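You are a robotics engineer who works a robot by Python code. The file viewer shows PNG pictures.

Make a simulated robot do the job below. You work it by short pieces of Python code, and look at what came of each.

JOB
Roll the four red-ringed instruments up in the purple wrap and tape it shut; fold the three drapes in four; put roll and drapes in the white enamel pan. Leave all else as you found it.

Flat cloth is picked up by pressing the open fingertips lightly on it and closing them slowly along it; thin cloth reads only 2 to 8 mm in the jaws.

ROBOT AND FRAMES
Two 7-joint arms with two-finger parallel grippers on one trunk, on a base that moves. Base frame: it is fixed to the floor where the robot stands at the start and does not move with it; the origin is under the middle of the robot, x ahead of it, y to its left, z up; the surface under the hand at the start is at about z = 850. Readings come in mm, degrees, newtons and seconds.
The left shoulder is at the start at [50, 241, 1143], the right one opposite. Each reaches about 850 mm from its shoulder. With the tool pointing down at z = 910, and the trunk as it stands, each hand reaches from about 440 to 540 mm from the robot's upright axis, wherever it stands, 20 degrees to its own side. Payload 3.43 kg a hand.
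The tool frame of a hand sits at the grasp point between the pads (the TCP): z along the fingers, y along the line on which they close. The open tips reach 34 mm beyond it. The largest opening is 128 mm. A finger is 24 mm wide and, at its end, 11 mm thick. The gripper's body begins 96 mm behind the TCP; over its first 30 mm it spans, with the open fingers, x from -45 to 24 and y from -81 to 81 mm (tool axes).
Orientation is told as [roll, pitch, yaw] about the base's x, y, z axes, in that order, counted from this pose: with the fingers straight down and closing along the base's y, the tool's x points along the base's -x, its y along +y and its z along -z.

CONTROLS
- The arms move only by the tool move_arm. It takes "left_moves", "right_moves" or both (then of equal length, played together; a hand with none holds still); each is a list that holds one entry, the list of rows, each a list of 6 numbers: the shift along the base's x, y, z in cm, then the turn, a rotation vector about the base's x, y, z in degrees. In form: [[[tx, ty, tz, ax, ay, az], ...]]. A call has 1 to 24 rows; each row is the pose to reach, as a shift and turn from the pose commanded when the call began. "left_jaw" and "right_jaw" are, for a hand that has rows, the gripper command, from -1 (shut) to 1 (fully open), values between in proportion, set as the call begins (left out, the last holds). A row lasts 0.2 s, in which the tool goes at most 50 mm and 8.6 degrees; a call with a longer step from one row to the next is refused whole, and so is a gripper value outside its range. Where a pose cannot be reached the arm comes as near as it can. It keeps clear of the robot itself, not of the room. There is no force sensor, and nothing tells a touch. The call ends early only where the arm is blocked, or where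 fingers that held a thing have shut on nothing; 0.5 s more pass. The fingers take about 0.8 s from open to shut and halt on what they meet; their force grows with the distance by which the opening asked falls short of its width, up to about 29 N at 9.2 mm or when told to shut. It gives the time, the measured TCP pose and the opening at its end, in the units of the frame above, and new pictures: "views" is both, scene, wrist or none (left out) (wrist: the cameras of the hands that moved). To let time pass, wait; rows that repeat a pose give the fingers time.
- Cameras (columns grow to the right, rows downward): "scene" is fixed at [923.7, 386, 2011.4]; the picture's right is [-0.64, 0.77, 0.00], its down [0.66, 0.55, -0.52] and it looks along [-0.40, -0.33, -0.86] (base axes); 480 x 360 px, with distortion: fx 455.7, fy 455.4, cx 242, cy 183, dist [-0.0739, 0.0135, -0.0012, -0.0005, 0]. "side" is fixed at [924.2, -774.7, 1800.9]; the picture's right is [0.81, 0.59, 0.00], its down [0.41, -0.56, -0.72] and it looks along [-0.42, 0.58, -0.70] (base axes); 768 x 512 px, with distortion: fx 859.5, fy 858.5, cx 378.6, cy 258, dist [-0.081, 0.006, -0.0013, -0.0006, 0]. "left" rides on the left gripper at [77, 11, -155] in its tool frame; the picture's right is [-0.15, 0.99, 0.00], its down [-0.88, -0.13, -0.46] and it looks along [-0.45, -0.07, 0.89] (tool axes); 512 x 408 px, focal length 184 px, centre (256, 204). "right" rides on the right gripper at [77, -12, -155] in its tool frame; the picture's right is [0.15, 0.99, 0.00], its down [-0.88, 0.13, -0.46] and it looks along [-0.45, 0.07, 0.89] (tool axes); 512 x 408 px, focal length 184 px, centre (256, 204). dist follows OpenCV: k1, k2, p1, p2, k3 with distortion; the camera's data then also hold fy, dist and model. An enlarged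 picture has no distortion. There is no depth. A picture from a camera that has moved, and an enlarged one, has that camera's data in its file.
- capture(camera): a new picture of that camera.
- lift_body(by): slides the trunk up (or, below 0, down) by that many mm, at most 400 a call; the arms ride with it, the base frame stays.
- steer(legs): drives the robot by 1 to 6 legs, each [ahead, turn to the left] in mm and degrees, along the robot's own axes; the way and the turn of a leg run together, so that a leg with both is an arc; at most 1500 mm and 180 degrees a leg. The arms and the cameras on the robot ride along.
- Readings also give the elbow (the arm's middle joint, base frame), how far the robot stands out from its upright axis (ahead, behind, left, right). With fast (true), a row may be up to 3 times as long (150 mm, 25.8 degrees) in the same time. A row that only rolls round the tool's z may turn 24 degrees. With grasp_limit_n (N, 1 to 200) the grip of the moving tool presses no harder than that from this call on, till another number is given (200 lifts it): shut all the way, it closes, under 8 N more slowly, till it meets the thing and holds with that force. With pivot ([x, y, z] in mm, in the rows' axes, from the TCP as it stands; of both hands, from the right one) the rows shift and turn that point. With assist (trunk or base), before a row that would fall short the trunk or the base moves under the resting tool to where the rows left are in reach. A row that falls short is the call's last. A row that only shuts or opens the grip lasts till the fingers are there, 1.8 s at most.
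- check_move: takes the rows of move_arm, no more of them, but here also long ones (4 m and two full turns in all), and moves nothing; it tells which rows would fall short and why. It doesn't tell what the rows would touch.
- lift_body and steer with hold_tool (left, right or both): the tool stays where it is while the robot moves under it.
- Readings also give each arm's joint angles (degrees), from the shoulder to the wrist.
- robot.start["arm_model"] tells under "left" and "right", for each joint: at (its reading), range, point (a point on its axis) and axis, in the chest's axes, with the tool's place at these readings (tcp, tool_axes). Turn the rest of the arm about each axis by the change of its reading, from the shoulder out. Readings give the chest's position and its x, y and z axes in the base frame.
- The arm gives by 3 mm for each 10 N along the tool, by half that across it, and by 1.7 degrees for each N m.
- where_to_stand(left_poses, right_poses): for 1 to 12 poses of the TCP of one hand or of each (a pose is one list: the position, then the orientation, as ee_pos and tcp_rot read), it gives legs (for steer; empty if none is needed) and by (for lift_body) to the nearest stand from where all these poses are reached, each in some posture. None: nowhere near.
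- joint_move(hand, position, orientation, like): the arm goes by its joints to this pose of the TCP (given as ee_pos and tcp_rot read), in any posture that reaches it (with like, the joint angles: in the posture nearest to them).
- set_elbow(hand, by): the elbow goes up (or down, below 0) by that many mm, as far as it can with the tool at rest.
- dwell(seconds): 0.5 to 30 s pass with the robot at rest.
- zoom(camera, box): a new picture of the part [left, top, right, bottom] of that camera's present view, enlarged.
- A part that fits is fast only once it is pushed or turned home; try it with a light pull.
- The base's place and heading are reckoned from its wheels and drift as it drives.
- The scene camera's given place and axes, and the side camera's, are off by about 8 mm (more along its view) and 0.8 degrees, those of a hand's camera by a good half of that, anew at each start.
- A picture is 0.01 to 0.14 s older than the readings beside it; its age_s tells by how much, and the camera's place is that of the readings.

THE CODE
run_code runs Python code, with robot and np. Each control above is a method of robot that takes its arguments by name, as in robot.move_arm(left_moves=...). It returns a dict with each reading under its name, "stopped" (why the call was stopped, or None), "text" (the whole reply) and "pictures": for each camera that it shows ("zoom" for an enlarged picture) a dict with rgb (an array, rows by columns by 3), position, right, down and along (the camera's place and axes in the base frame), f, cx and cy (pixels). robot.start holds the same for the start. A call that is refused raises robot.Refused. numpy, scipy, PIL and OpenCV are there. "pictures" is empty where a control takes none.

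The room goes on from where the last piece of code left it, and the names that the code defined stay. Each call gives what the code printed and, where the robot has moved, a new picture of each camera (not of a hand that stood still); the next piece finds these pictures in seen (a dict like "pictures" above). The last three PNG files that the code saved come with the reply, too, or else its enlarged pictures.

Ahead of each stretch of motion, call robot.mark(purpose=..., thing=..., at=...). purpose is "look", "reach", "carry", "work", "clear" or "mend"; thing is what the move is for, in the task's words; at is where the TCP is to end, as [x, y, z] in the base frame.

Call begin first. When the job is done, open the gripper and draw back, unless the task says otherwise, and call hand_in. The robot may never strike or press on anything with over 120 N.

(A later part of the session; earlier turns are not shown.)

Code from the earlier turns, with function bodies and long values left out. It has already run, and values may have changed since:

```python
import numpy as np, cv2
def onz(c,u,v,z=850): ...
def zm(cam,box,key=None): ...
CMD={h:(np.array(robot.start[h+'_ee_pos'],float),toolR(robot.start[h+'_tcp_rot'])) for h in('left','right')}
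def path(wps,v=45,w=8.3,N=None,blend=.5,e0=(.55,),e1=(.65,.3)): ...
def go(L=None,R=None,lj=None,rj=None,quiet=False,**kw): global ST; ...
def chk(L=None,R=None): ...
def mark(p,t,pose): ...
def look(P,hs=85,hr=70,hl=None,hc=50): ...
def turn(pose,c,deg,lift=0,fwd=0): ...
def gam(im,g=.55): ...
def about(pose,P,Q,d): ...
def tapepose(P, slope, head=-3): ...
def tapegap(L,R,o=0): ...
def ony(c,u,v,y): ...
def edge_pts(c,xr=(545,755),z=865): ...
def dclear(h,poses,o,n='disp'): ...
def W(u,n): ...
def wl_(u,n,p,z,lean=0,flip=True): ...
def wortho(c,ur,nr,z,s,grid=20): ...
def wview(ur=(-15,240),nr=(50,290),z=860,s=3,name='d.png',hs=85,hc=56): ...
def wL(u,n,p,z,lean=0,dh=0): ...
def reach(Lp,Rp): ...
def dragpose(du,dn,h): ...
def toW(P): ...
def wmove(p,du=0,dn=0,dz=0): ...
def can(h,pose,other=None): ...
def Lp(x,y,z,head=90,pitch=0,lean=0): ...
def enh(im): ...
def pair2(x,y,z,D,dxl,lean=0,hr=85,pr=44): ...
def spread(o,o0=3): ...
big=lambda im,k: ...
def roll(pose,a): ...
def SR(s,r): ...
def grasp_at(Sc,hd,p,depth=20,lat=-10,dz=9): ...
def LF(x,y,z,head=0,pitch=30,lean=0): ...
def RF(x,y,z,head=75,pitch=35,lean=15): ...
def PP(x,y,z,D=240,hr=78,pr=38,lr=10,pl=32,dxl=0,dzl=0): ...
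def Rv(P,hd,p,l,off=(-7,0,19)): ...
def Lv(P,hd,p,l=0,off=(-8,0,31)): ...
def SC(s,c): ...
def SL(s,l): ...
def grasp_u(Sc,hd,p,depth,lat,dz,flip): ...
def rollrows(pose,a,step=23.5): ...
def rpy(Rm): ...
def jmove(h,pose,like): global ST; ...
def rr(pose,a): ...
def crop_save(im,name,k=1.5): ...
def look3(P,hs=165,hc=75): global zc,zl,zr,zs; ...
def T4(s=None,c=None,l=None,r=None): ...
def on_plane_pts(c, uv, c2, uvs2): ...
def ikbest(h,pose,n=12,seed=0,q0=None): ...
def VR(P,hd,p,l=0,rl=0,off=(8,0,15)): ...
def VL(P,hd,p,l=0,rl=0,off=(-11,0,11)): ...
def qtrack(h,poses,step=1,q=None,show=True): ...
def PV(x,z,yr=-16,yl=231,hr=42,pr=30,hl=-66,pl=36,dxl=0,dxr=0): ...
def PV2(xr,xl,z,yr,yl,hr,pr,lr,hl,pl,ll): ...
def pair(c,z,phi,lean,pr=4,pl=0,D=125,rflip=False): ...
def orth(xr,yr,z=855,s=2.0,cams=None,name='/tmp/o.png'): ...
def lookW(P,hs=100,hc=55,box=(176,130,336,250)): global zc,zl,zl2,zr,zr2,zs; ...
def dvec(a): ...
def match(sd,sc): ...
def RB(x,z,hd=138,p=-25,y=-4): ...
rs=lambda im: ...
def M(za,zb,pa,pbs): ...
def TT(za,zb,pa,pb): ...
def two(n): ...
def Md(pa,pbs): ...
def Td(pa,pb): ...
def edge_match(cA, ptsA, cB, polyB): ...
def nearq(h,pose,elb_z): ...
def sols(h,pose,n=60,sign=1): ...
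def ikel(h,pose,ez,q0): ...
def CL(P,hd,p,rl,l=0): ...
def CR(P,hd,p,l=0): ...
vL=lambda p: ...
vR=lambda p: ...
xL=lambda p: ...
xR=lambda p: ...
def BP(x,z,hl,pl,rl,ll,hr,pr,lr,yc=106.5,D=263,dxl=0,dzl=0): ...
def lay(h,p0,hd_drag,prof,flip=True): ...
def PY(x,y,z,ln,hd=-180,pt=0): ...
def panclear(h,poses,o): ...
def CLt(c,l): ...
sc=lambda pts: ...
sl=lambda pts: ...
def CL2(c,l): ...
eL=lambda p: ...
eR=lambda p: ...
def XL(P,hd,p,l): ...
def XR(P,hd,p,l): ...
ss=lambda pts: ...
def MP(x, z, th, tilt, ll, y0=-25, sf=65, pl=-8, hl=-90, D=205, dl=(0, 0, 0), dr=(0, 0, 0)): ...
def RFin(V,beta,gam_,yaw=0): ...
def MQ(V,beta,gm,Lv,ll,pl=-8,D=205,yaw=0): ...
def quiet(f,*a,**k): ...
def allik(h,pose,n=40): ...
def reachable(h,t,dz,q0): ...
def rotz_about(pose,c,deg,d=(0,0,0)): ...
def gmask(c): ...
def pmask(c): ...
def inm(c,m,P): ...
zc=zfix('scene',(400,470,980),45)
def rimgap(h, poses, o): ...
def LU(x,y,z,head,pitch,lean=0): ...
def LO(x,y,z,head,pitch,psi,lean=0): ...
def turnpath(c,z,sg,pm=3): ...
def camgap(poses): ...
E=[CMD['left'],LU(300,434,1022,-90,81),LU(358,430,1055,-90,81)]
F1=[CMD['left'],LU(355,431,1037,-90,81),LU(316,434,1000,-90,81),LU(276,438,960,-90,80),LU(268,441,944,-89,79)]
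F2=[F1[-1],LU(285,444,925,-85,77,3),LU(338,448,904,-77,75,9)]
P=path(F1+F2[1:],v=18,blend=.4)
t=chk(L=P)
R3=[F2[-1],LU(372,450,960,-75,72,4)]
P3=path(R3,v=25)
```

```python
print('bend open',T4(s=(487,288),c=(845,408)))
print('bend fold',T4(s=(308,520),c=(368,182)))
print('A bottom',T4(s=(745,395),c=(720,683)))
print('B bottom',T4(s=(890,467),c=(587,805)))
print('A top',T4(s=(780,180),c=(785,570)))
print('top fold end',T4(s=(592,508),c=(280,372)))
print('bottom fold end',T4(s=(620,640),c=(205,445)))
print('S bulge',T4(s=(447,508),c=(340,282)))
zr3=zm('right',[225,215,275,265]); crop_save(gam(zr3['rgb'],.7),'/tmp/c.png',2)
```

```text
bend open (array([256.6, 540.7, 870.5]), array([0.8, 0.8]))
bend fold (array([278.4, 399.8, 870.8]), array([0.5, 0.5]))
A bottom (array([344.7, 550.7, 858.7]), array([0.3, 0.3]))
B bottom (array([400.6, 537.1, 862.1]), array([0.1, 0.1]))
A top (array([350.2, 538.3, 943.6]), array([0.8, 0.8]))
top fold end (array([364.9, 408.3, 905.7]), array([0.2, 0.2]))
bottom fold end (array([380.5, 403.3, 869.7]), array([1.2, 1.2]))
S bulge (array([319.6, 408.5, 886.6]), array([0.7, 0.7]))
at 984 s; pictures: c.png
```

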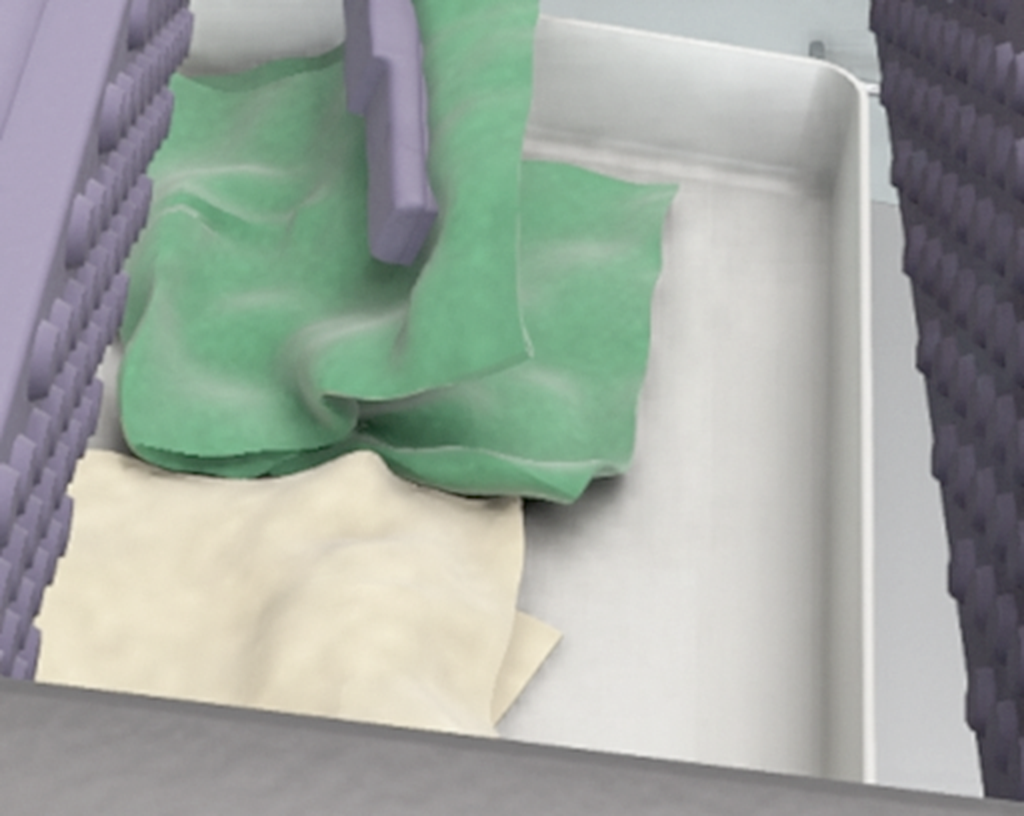

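```python
G0=CMD['left']
UP=[G0,LU(322,440,985,-85,78),LU(330,432,1075,-88,81),LU(290,427,1122,-90,82),LU(250,425,1115,-90,82)]
LAY=[UP[-1],LU(252,425,1101,-90,82),LU(272,427,1086,-90,81),LU(302,430,1050,-89,80),LU(345,436,995,-87,77),LU(378,441,948,-86,74)]
FB=[LAY[-1],LU(362,444,925,-89,73,-3),LU(308,448,902,-98,73,-9)]
for nm,W_ in (('up',UP),('lay',UP+LAY[1:]),('fb',UP+LAY[1:]+FB[1:])):
    print(nm); chk(L=path(W_,v=30))
Pf=path(LAY+FB[1:],v=18); print(rimgap('left',Pf,4),min(camgap(Pf))); qtrack('left',Pf,2,q=[85,85,-120,70,0,105,55])
```

```text
up
chk 11 every row is in reach
lay
chk 18 every row is in reach
fb
chk 20 every row is in reach
[199.9, 188.4, 177.9, 165.4, 152.8, 140.4, 128.1, 115.8, 103.5, 91.2, 78.8, 66.0, 49.8, 37.3, 30.7, 27.9, 25.9, 24.7] 55.9
   [85, 103, -103, 77, -11, 112, 68] 0.2 0.1 [2.0, 548.0, 1229.0]
   [84, 97, -106, 72, -11, 111, 64] 0.0 0.0 [31.0, 551.0, 1226.0]
   [82, 92, -109, 67, -10, 109, 60] 0.0 0.0 [60.0, 552.0, 1221.0]
   [80, 86, -112, 61, -7, 108, 55] 0.0 0.0 [88.0, 549.0, 1214.0]
   [76, 80, -114, 54, -5, 107, 52] 0.0 0.0 [117.0, 543.0, 1204.0]
   [72, 74, -115, 45, -2, 108, 49] 0.0 0.0 [147.0, 533.0, 1189.0]
   [67, 67, -115, 35, 0, 110, 43] 0.0 0.0 [172.0, 520.0, 1167.0]
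   [64, 66, -119, 34, 0, 112, 33] 0.7 0.3 [172.0, 518.0, 1159.0]
   [65, 67, -125, 36, 0, 112, 24] 2.3 0.9 [169.0, 520.0, 1162.0]
   [66, 67, -126, 37, 0, 112, 23] 2.6 1.0 [168.0, 520.0, 1162.0]
at 984 s; pictures: scene, side
```

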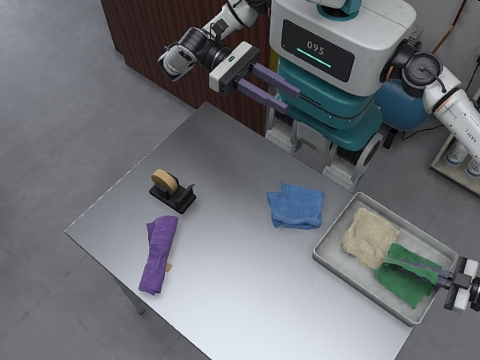

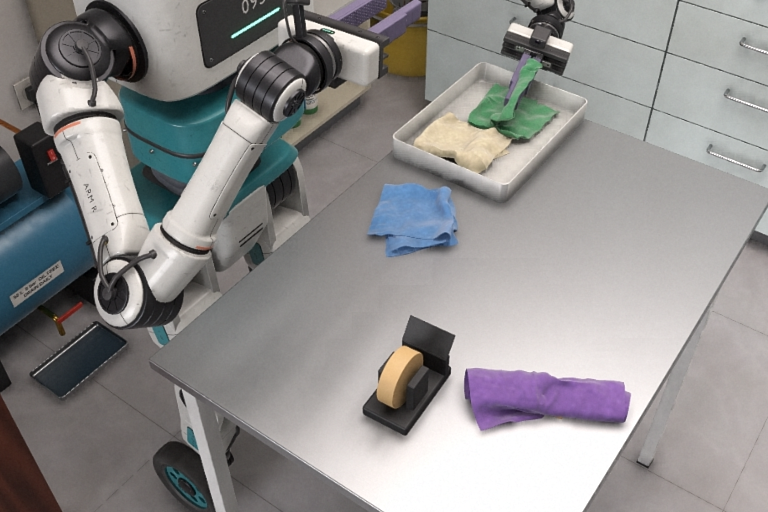

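```python
UP=[G0,LU(315,442,985,-86,78),LU(355,434,1060,-88,80),LU(372,430,1128,-89,81),LU(290,429,1135,-90,82),LU(250,427,1120,-90,82)]
P=path(UP,v=30,blend=.45)
t=chk(L=P)
if 'every row' in t:
    mark('mend','green drape',UP[-1])
    go(L=P)
    lookW((260,470,950),hs=90,hc=55,box=(176,0,400,180))
```

```text
chk 13 every row is in reach
t 986.7 rows 13 chest z 1229.9
  left tip [ 249.8  427.  1120.4] err [-0.3  0.   0.5] 0.3 open 3.0 q [94, 104, -106, 78, -13, 113, 73]
at 988 s; pictures: scene, left, side, a.png, b.png, c.png
```

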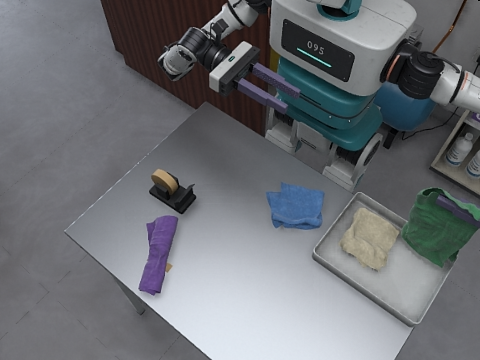

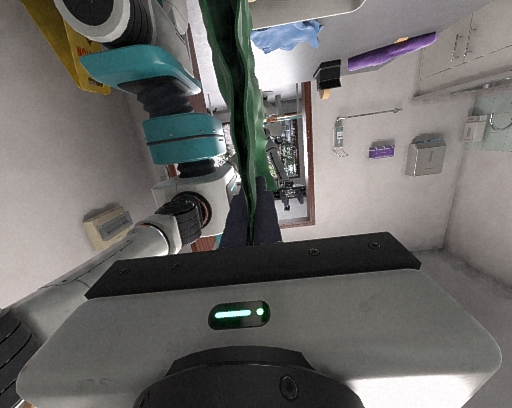

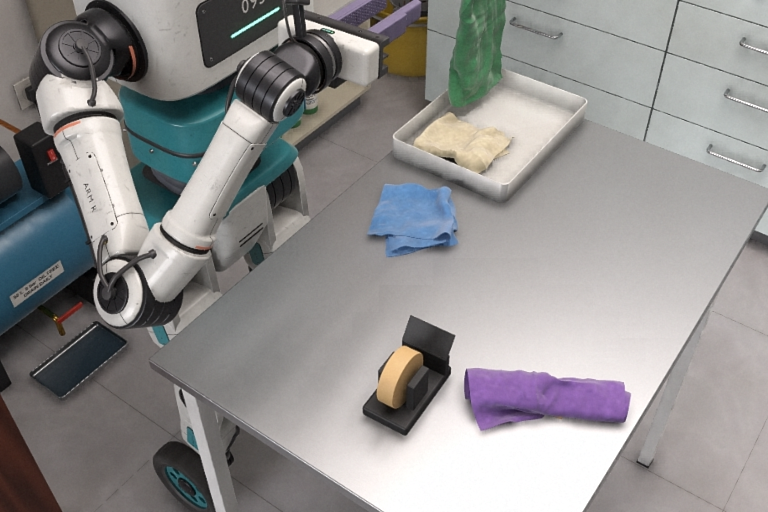

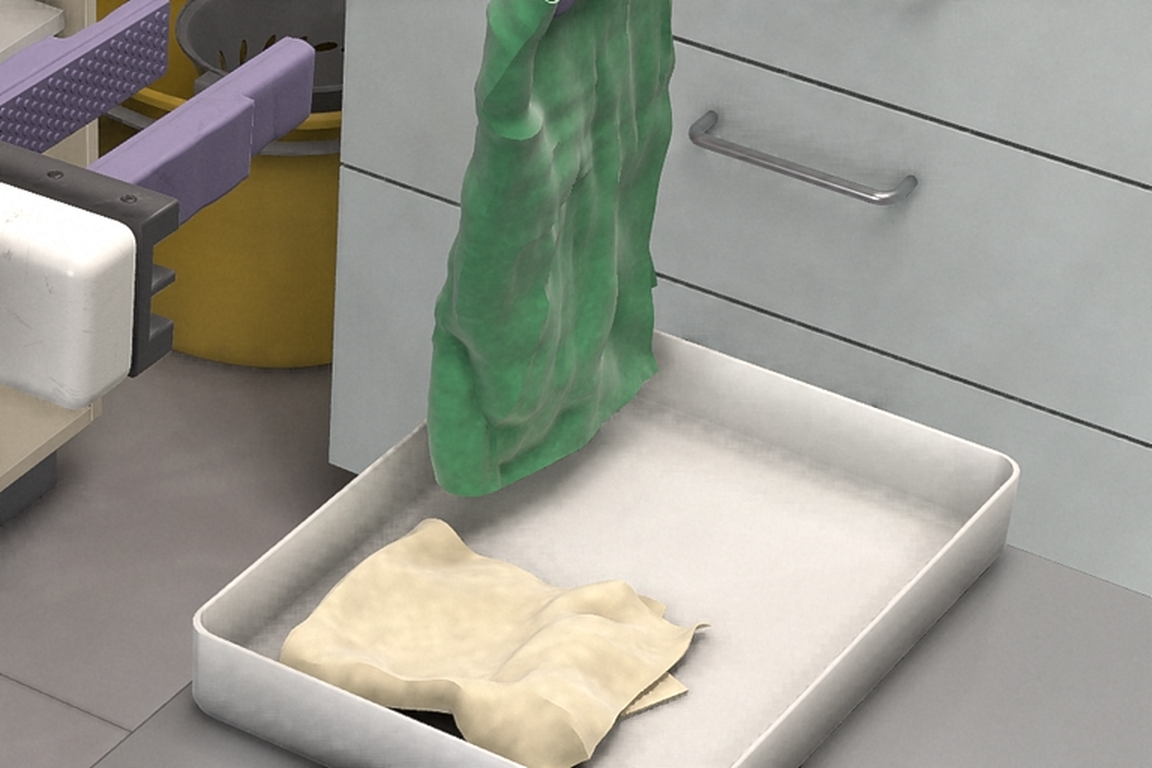

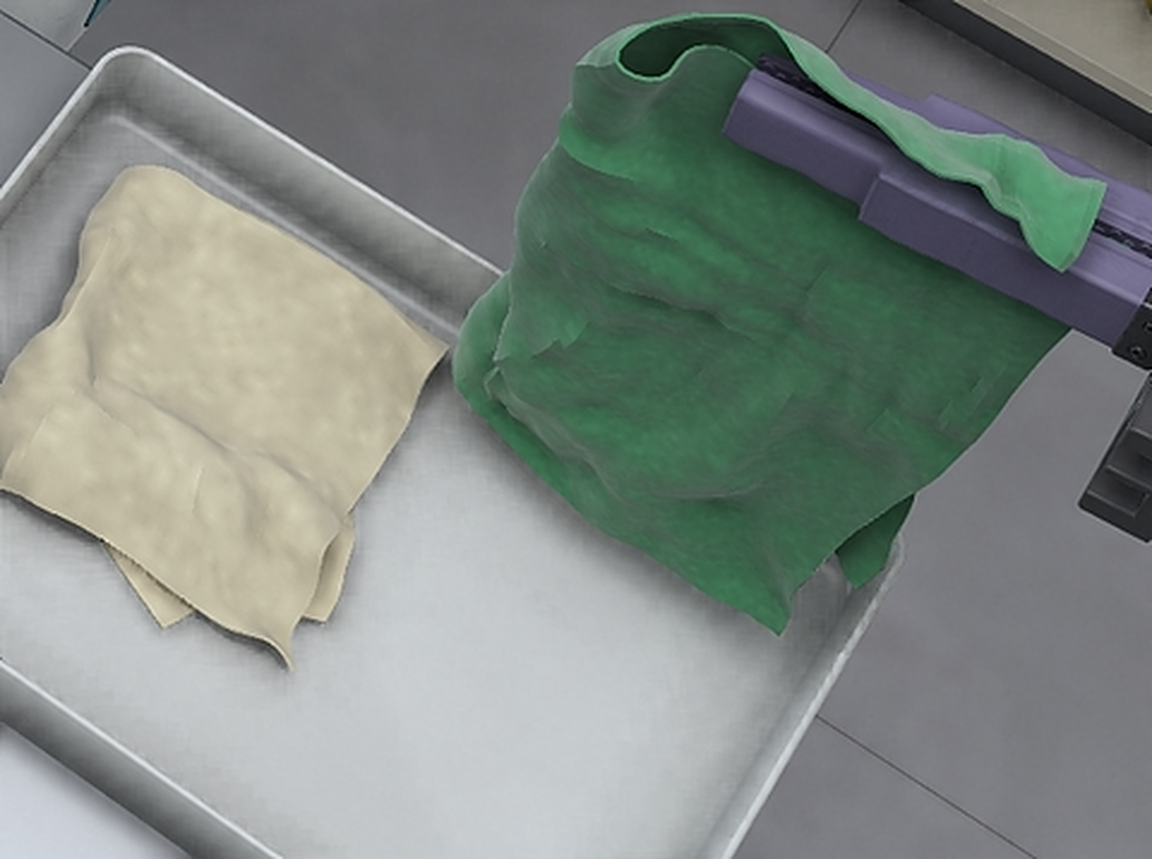

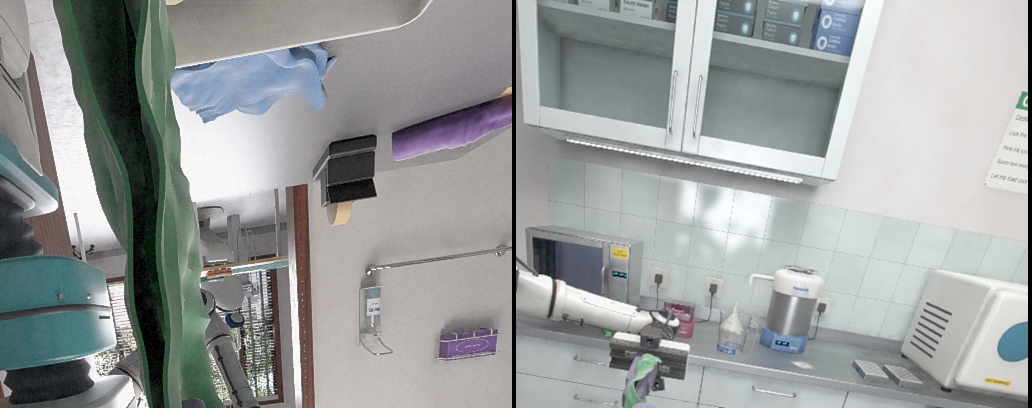

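```python
print('B',T4(s=(655,375),c=(780,635)))
print('A',T4(s=(656,287),c=(855,588)))
print('lobe',T4(s=(470,495),c=(468,405)))
print('mid',T4(s=(580,445),c=(600,530)))
```

```text
B (array([267.8, 539.5, 886.1]), array([0.4, 0.4]))
A (array([260.3, 546.1, 926.2]), array([0.1, 0.1]))
lobe (array([248.4, 415.7, 877.4]), array([3.5, 3.5]))
mid (array([267.8, 474.2, 881.9]), array([0.8, 0.8]))
at 988 s; pictures: none, as the robot has not moved
```

```python
LAY=[CMD['left'],LU(234,426,1103,-90,82),LU(256,427,1082,-90,81),LU(296,431,1044,-89,80),LU(342,436,996,-87,77),LU(378,441,950,-86,74)]
P=path(LAY,v=20,blend=.35)
t=chk(L=P); print(min(rimgap('left',P,4)),min(camgap(P)))
if 'every row' in t:
    mark('work','green drape',LAY[-1])
    go(L=P)
    lookW((320,480,900),hs=65,hc=48,box=(176,80,400,260)); zr3=zm('right',[220,210,280,270]); crop_save(gam(zr3['rgb'],.7),'/tmp/c.png',2)
```

```text
chk 13 every row is in reach
63.1 64.9
t 990.6 rows 13 chest z 1229.9
  left tip [377.6 440.5 950.3] err [-0.3 -0.5  0.3] 0.3 open 3.0 q [71, 68, -119, 38, 2, 109, 46]
at 991 s; pictures: scene, left, side, a.png, b.png, c.png
```

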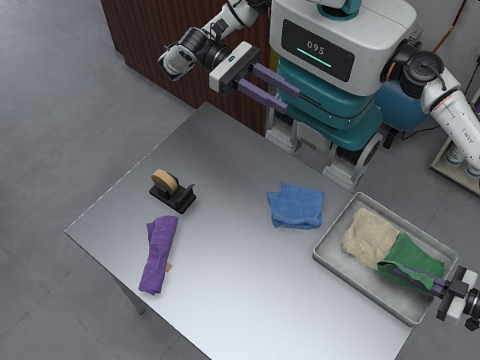

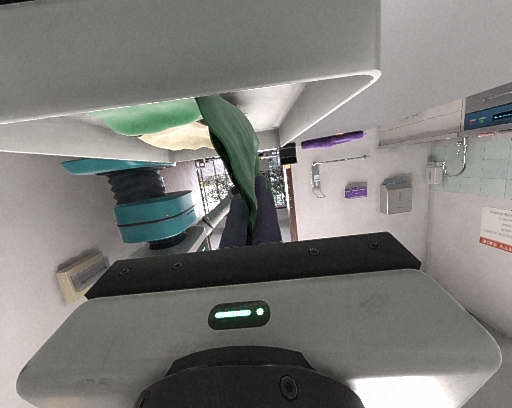

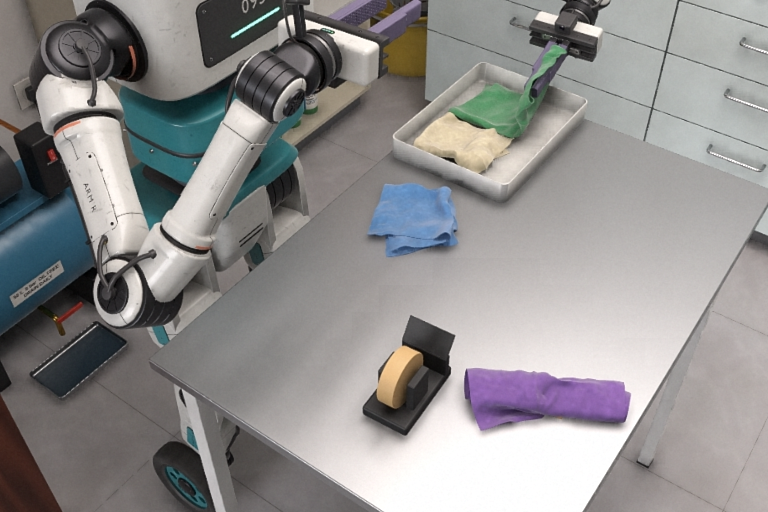

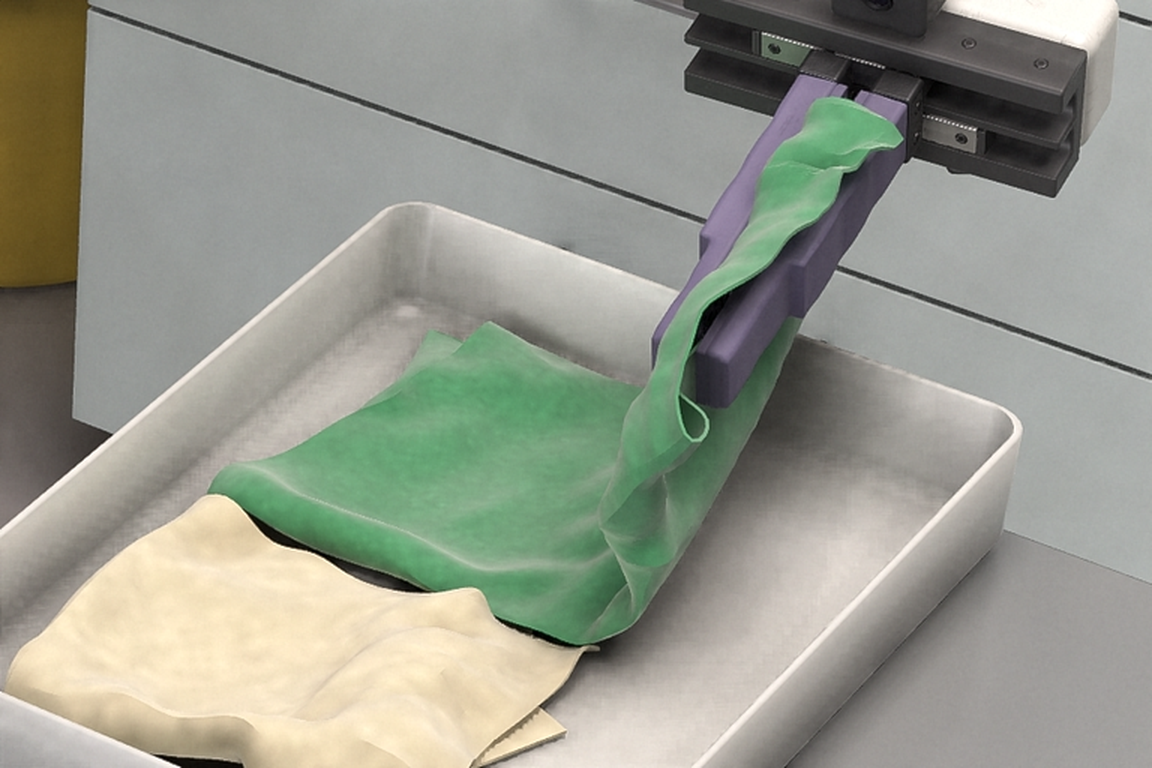

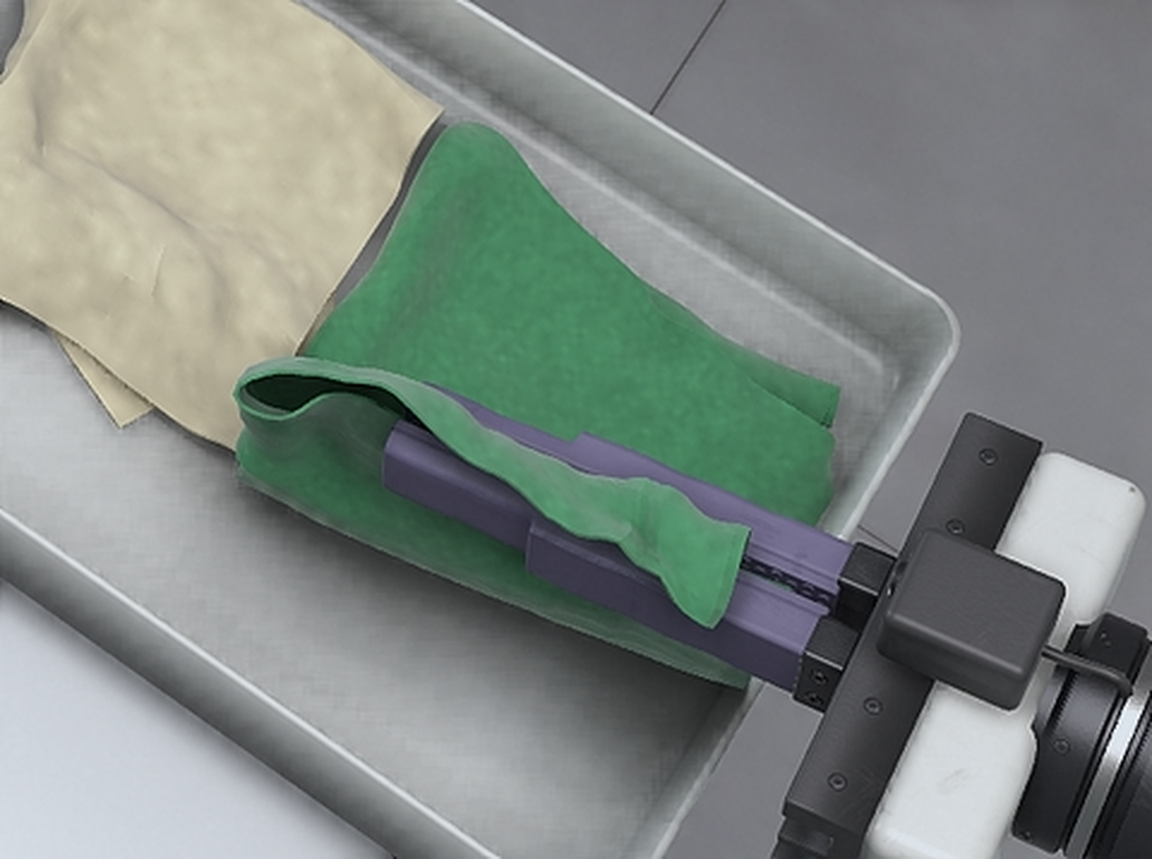

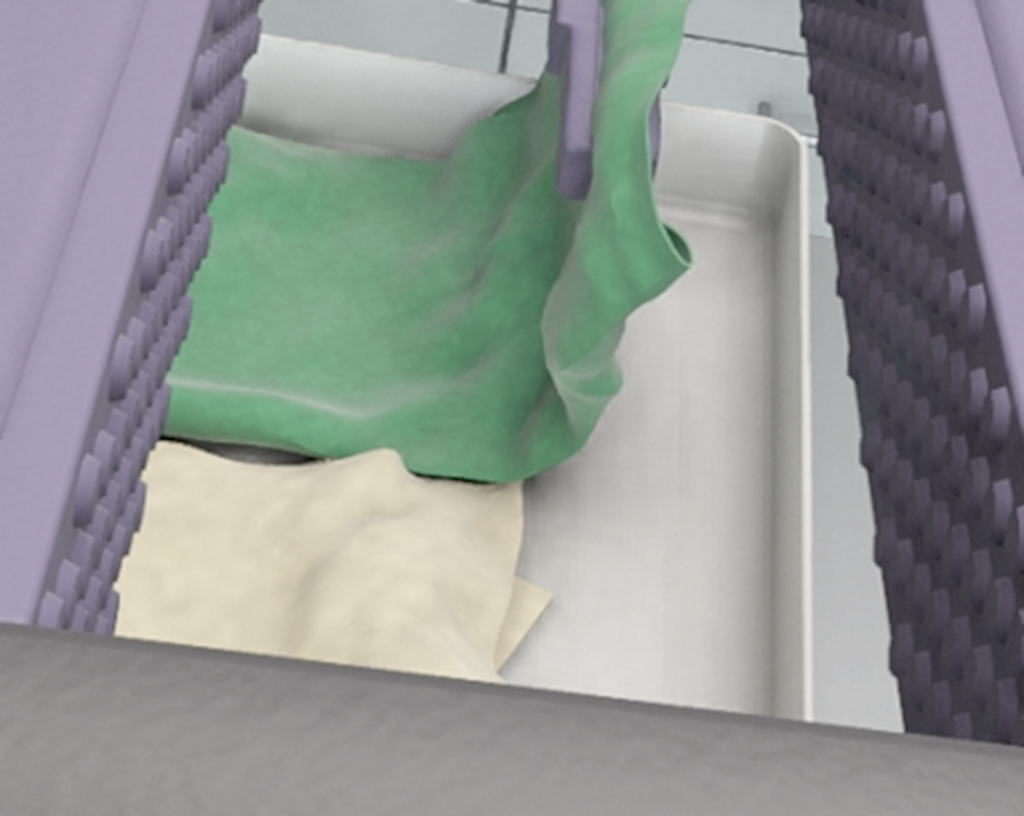

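```python
print('B',T4(s=(430,331),c=(838,386)),'A',T4(s=(488,321),c=(835,430)),'fold end',T4(s=(215,478),c=(470,122)))
FB=[CMD['left'],LO(377,443,938,-87,73,-160),LO(350,446,918,-91,73,-143),LO(308,448,906,-96,73,-158)]
P=path(FB,v=16,blend=.45)
t=chk(L=P); print(rimgap('left',P,4),min(camgap(P))); panclear('left',P,4); panclear('left',[FB[-1]],90)
print((P[-1][1]@np.array([-1,0,0])).round(2))
```

```text
B (array([234. , 541. , 859.5]), array([0.4, 0.4])) A (array([253.3, 545.4, 868.5]), array([0.6, 0.6])) fold end (array([230.7, 408.7, 870.6]), array([0.4, 0.4]))
chk 9 every row is in reach
[55.7, 43.4, 32.7, 26.5, 26.6, 26.5, 26.4, 26.1, 25.9] 55.2
pan walls {'fing': (16.8, 8), 'body': (19.8, 8), 'cam': (51.4, 8), 'wrist': (69.1, 8)} lowest finger z 890.7
pan walls {'fing': (0.9, 0), 'body': (19.8, 0), 'cam': (51.4, 0), 'wrist': (69.1, 0)} lowest finger z 875.3
[-0.4  -0.23  0.89]
at 991 s; pictures: scene, side
```

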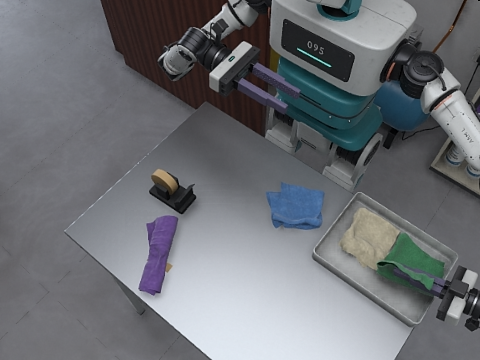

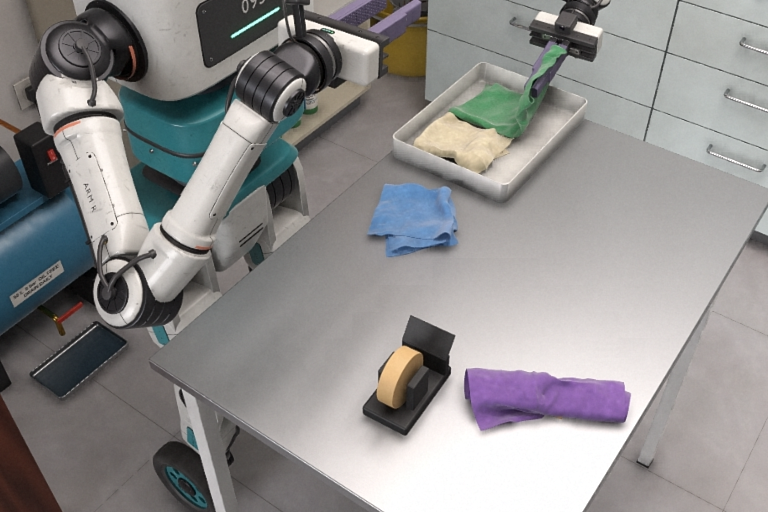

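```python
FB=[CMD['left'],LO(376,443,938,-87,73,-160),LO(346,446,918,-91,73,-140),LO(302,448,906,-96,73,-148)]
P=path(FB,v=16,blend=.45)
t=chk(L=P); print(rimgap('left',P,4),min(camgap(P))); panclear('left',P,4); panclear('left',[FB[-1]],40)
if 'every row' in t and min(rimgap('left',P,4))>8:
    mark('work','green drape',FB[-1])
    go(L=P)
    lookW((310,480,890),hs=60,hc=45,box=(176,80,400,260)); zr3=zm('right',[220,210,280,270]); crop_save(gam(zr3['rgb'],.7),'/tmp/c.png',2)
```

```text
chk 10 every row is in reach
[56.1, 44.5, 34.4, 27.4, 26.4, 26.4, 26.1, 25.7, 25.1, 24.9] 53.8
pan walls {'fing': (15.0, 9), 'body': (18.8, 9), 'cam': (50.2, 9), 'wrist': (69.2, 9)} lowest finger z 889.7
pan walls {'fing': (5.4, 0), 'body': (18.8, 0), 'cam': (50.2, 0), 'wrist': (69.2, 0)} lowest finger z 880.6
t 992.9 rows 10 chest z 1229.9
  left tip [301.4 448.1 905.6] err [-0.5  0.1 -0.3] 0.3 open 3.0 q [60, 68, -114, 35, -7, 114, 2]
at 993 s; pictures: scene, left, side, a.png, b.png, c.png
```

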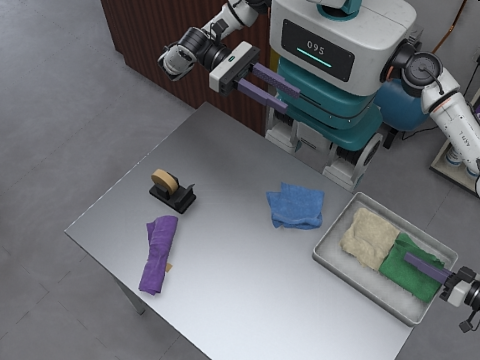

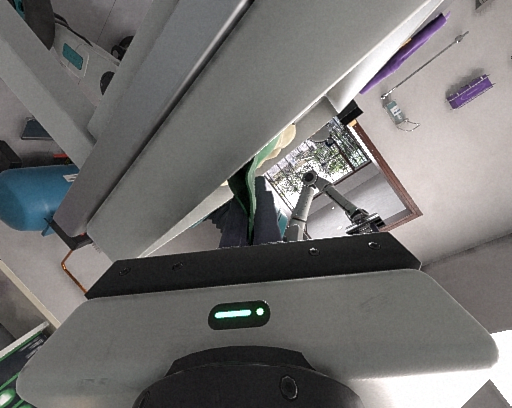

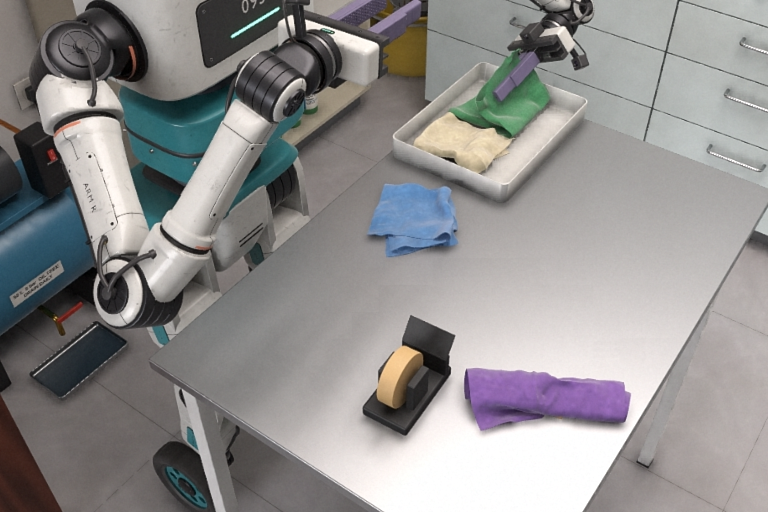

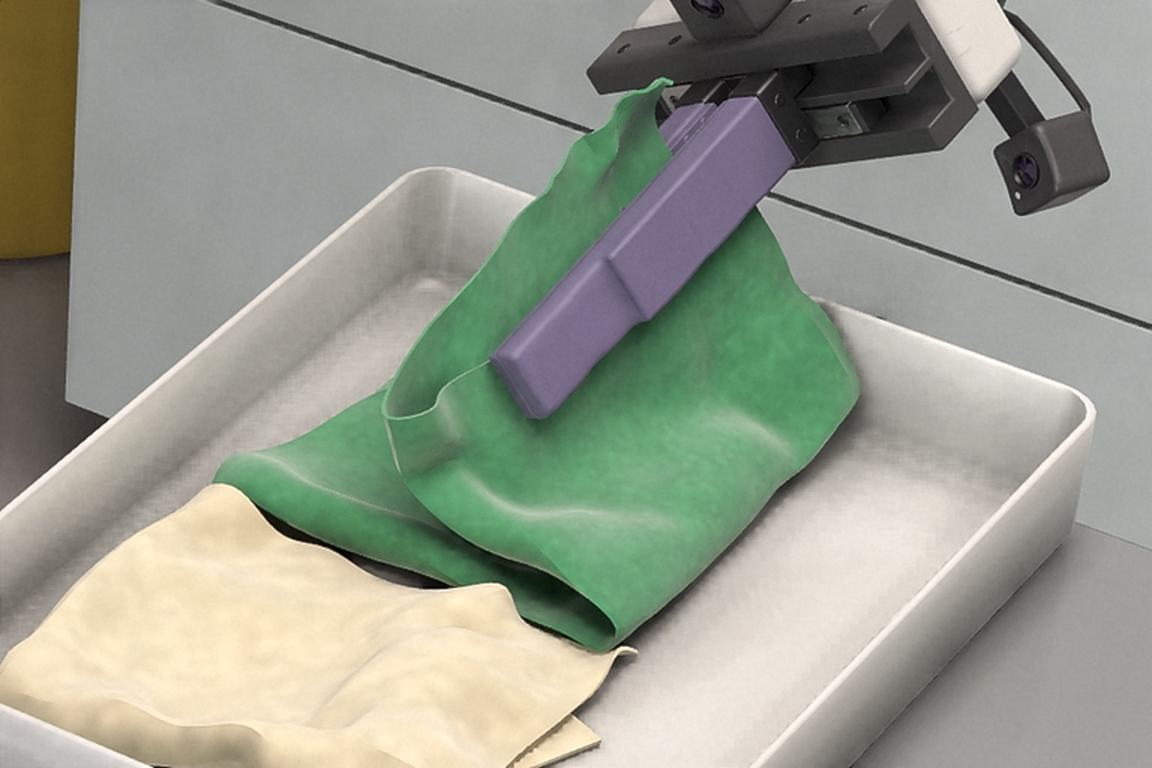

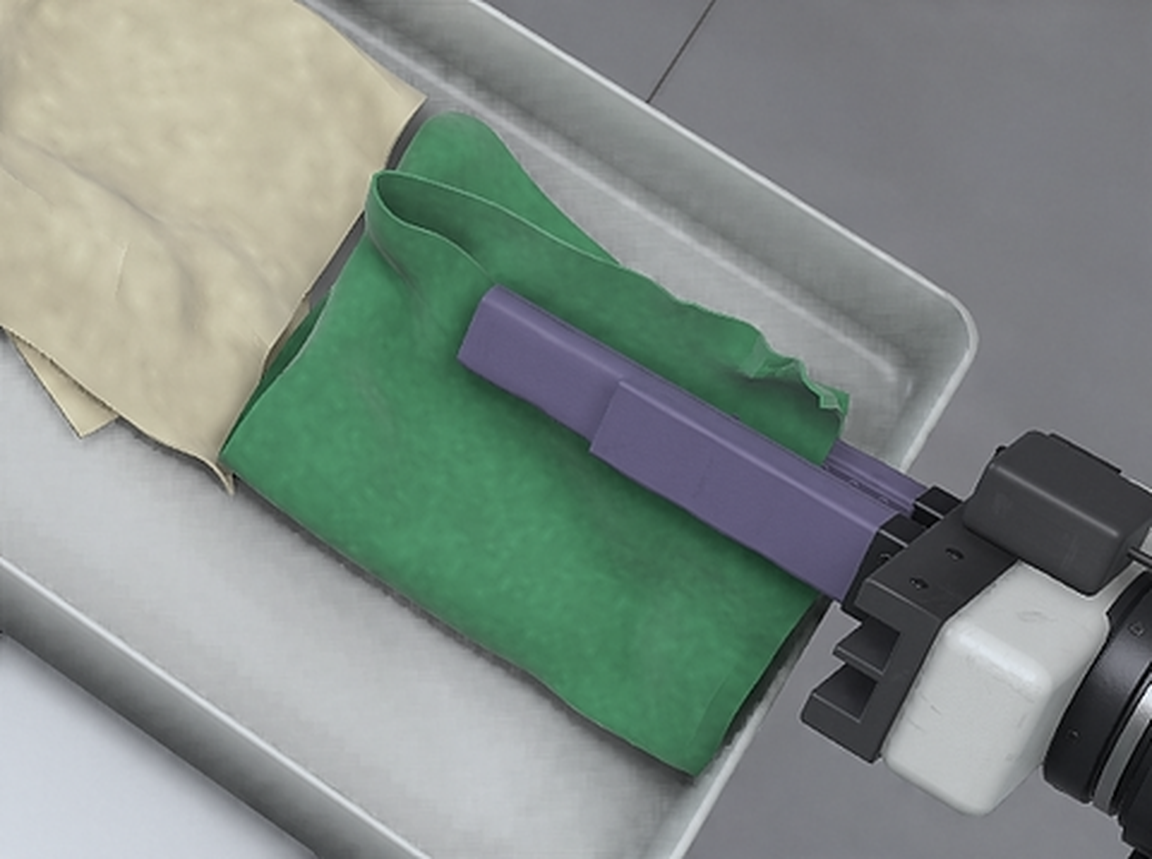

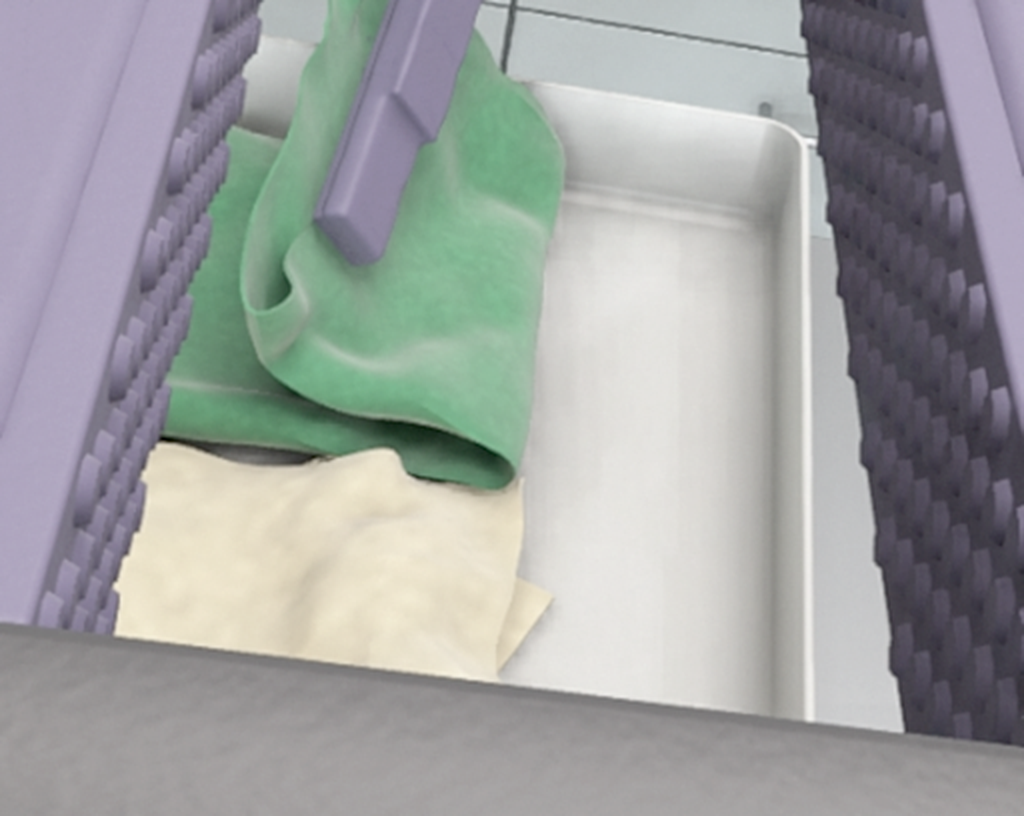

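```python
Rl=[CMD['left'],LO(298,443,908,-96,73,-174)]
P=path(Rl,N=3)
for p,o in zip(P,(45,80,104)): panclear('left',[p],o)
t=chk(L=P)
if 'every row' in t:
    mark('clear','green drape',Rl[-1])
    go(L=P,lj=104)
    lookW((310,480,890),hs=60,hc=45,box=(176,80,400,260)); zr3=zm('right',[220,210,280,270]); crop_save(gam(zr3['rgb'],.7),'/tmp/c.png',2)
```

```text
pan walls {'fing': (9.6, 0), 'body': (18.6, 0), 'cam': (49.9, 0), 'wrist': (67.7, 0)} lowest finger z 883.9
pan walls {'fing': (13.5, 0), 'body': (19.4, 0), 'cam': (49.3, 0), 'wrist': (66.1, 0)} lowest finger z 886.9
pan walls {'fing': (16.7, 0), 'body': (20.8, 0), 'cam': (48.7, 0), 'wrist': (65.3, 0)} lowest finger z 890.3
chk 3 every row is in reach
Traceback (most recent call last):
  File "code531", line 7, in <module>
    go(L=P,lj=104)
    ~~^^^^^^^^^^^^
  File "code10", line 73, in go
    ST=robot.move_arm(**args)
Refused: row 1 steps farther than a row can; nothing moved
at 993 s; pictures: scene, side
```

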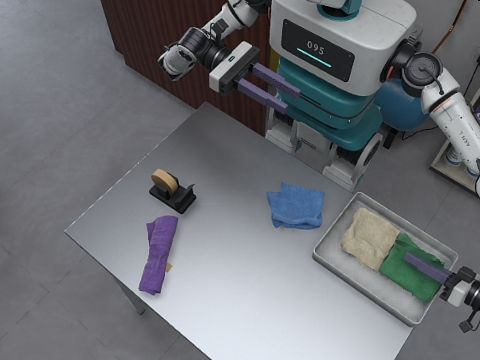

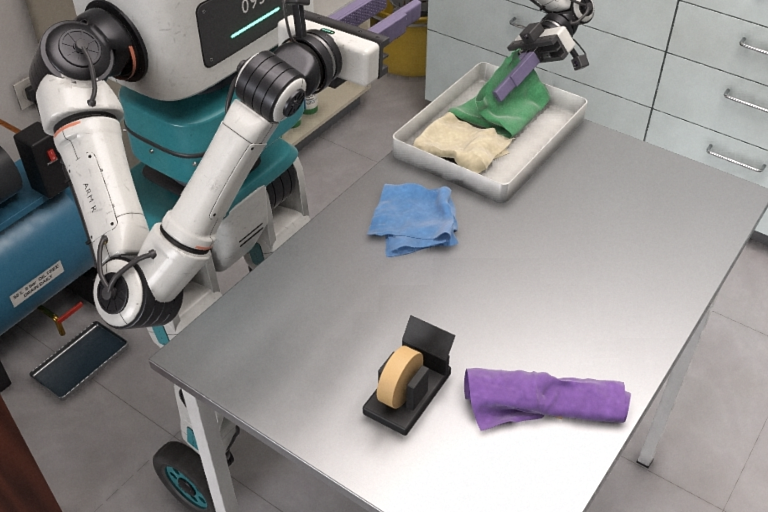

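```python
P=[LO(302-4*s,448-5*s,906+2*s,-96,73,-148-26*s) for s in (.3,.6,.85,1)]
for p,o in zip(P,(55,90,104,104)): panclear('left',[p],o)
go(L=P,lj=104)
lookW((310,480,890),hs=60,hc=45,box=(176,80,400,260)); zr3=zm('right',[220,210,280,270]); crop_save(gam(zr3['rgb'],.7),'/tmp/c.png',2)
```

```text
pan walls {'fing': (6.5, 0), 'body': (18.6, 0), 'cam': (50.1, 0), 'wrist': (67.9, 0)} lowest finger z 881.0
pan walls {'fing': (7.1, 0), 'body': (18.7, 0), 'cam': (49.4, 0), 'wrist': (66.8, 0)} lowest finger z 881.1
pan walls {'fing': (12.6, 0), 'body': (19.7, 0), 'cam': (49.1, 0), 'wrist': (65.9, 0)} lowest finger z 886.0
pan walls {'fing': (16.7, 0), 'body': (20.8, 0), 'cam': (48.7, 0), 'wrist': (65.3, 0)} lowest finger z 890.3
t 994.3 rows 4 chest z 1230.1
  left tip [297.4 443.  907.8] err [-0.6 -0.  -0.1] 0.2 open 82.9 q [64, 70, -121, 40, -5, 112, 27]
at 995 s; pictures: scene, left, side, a.png, b.png, c.png
```

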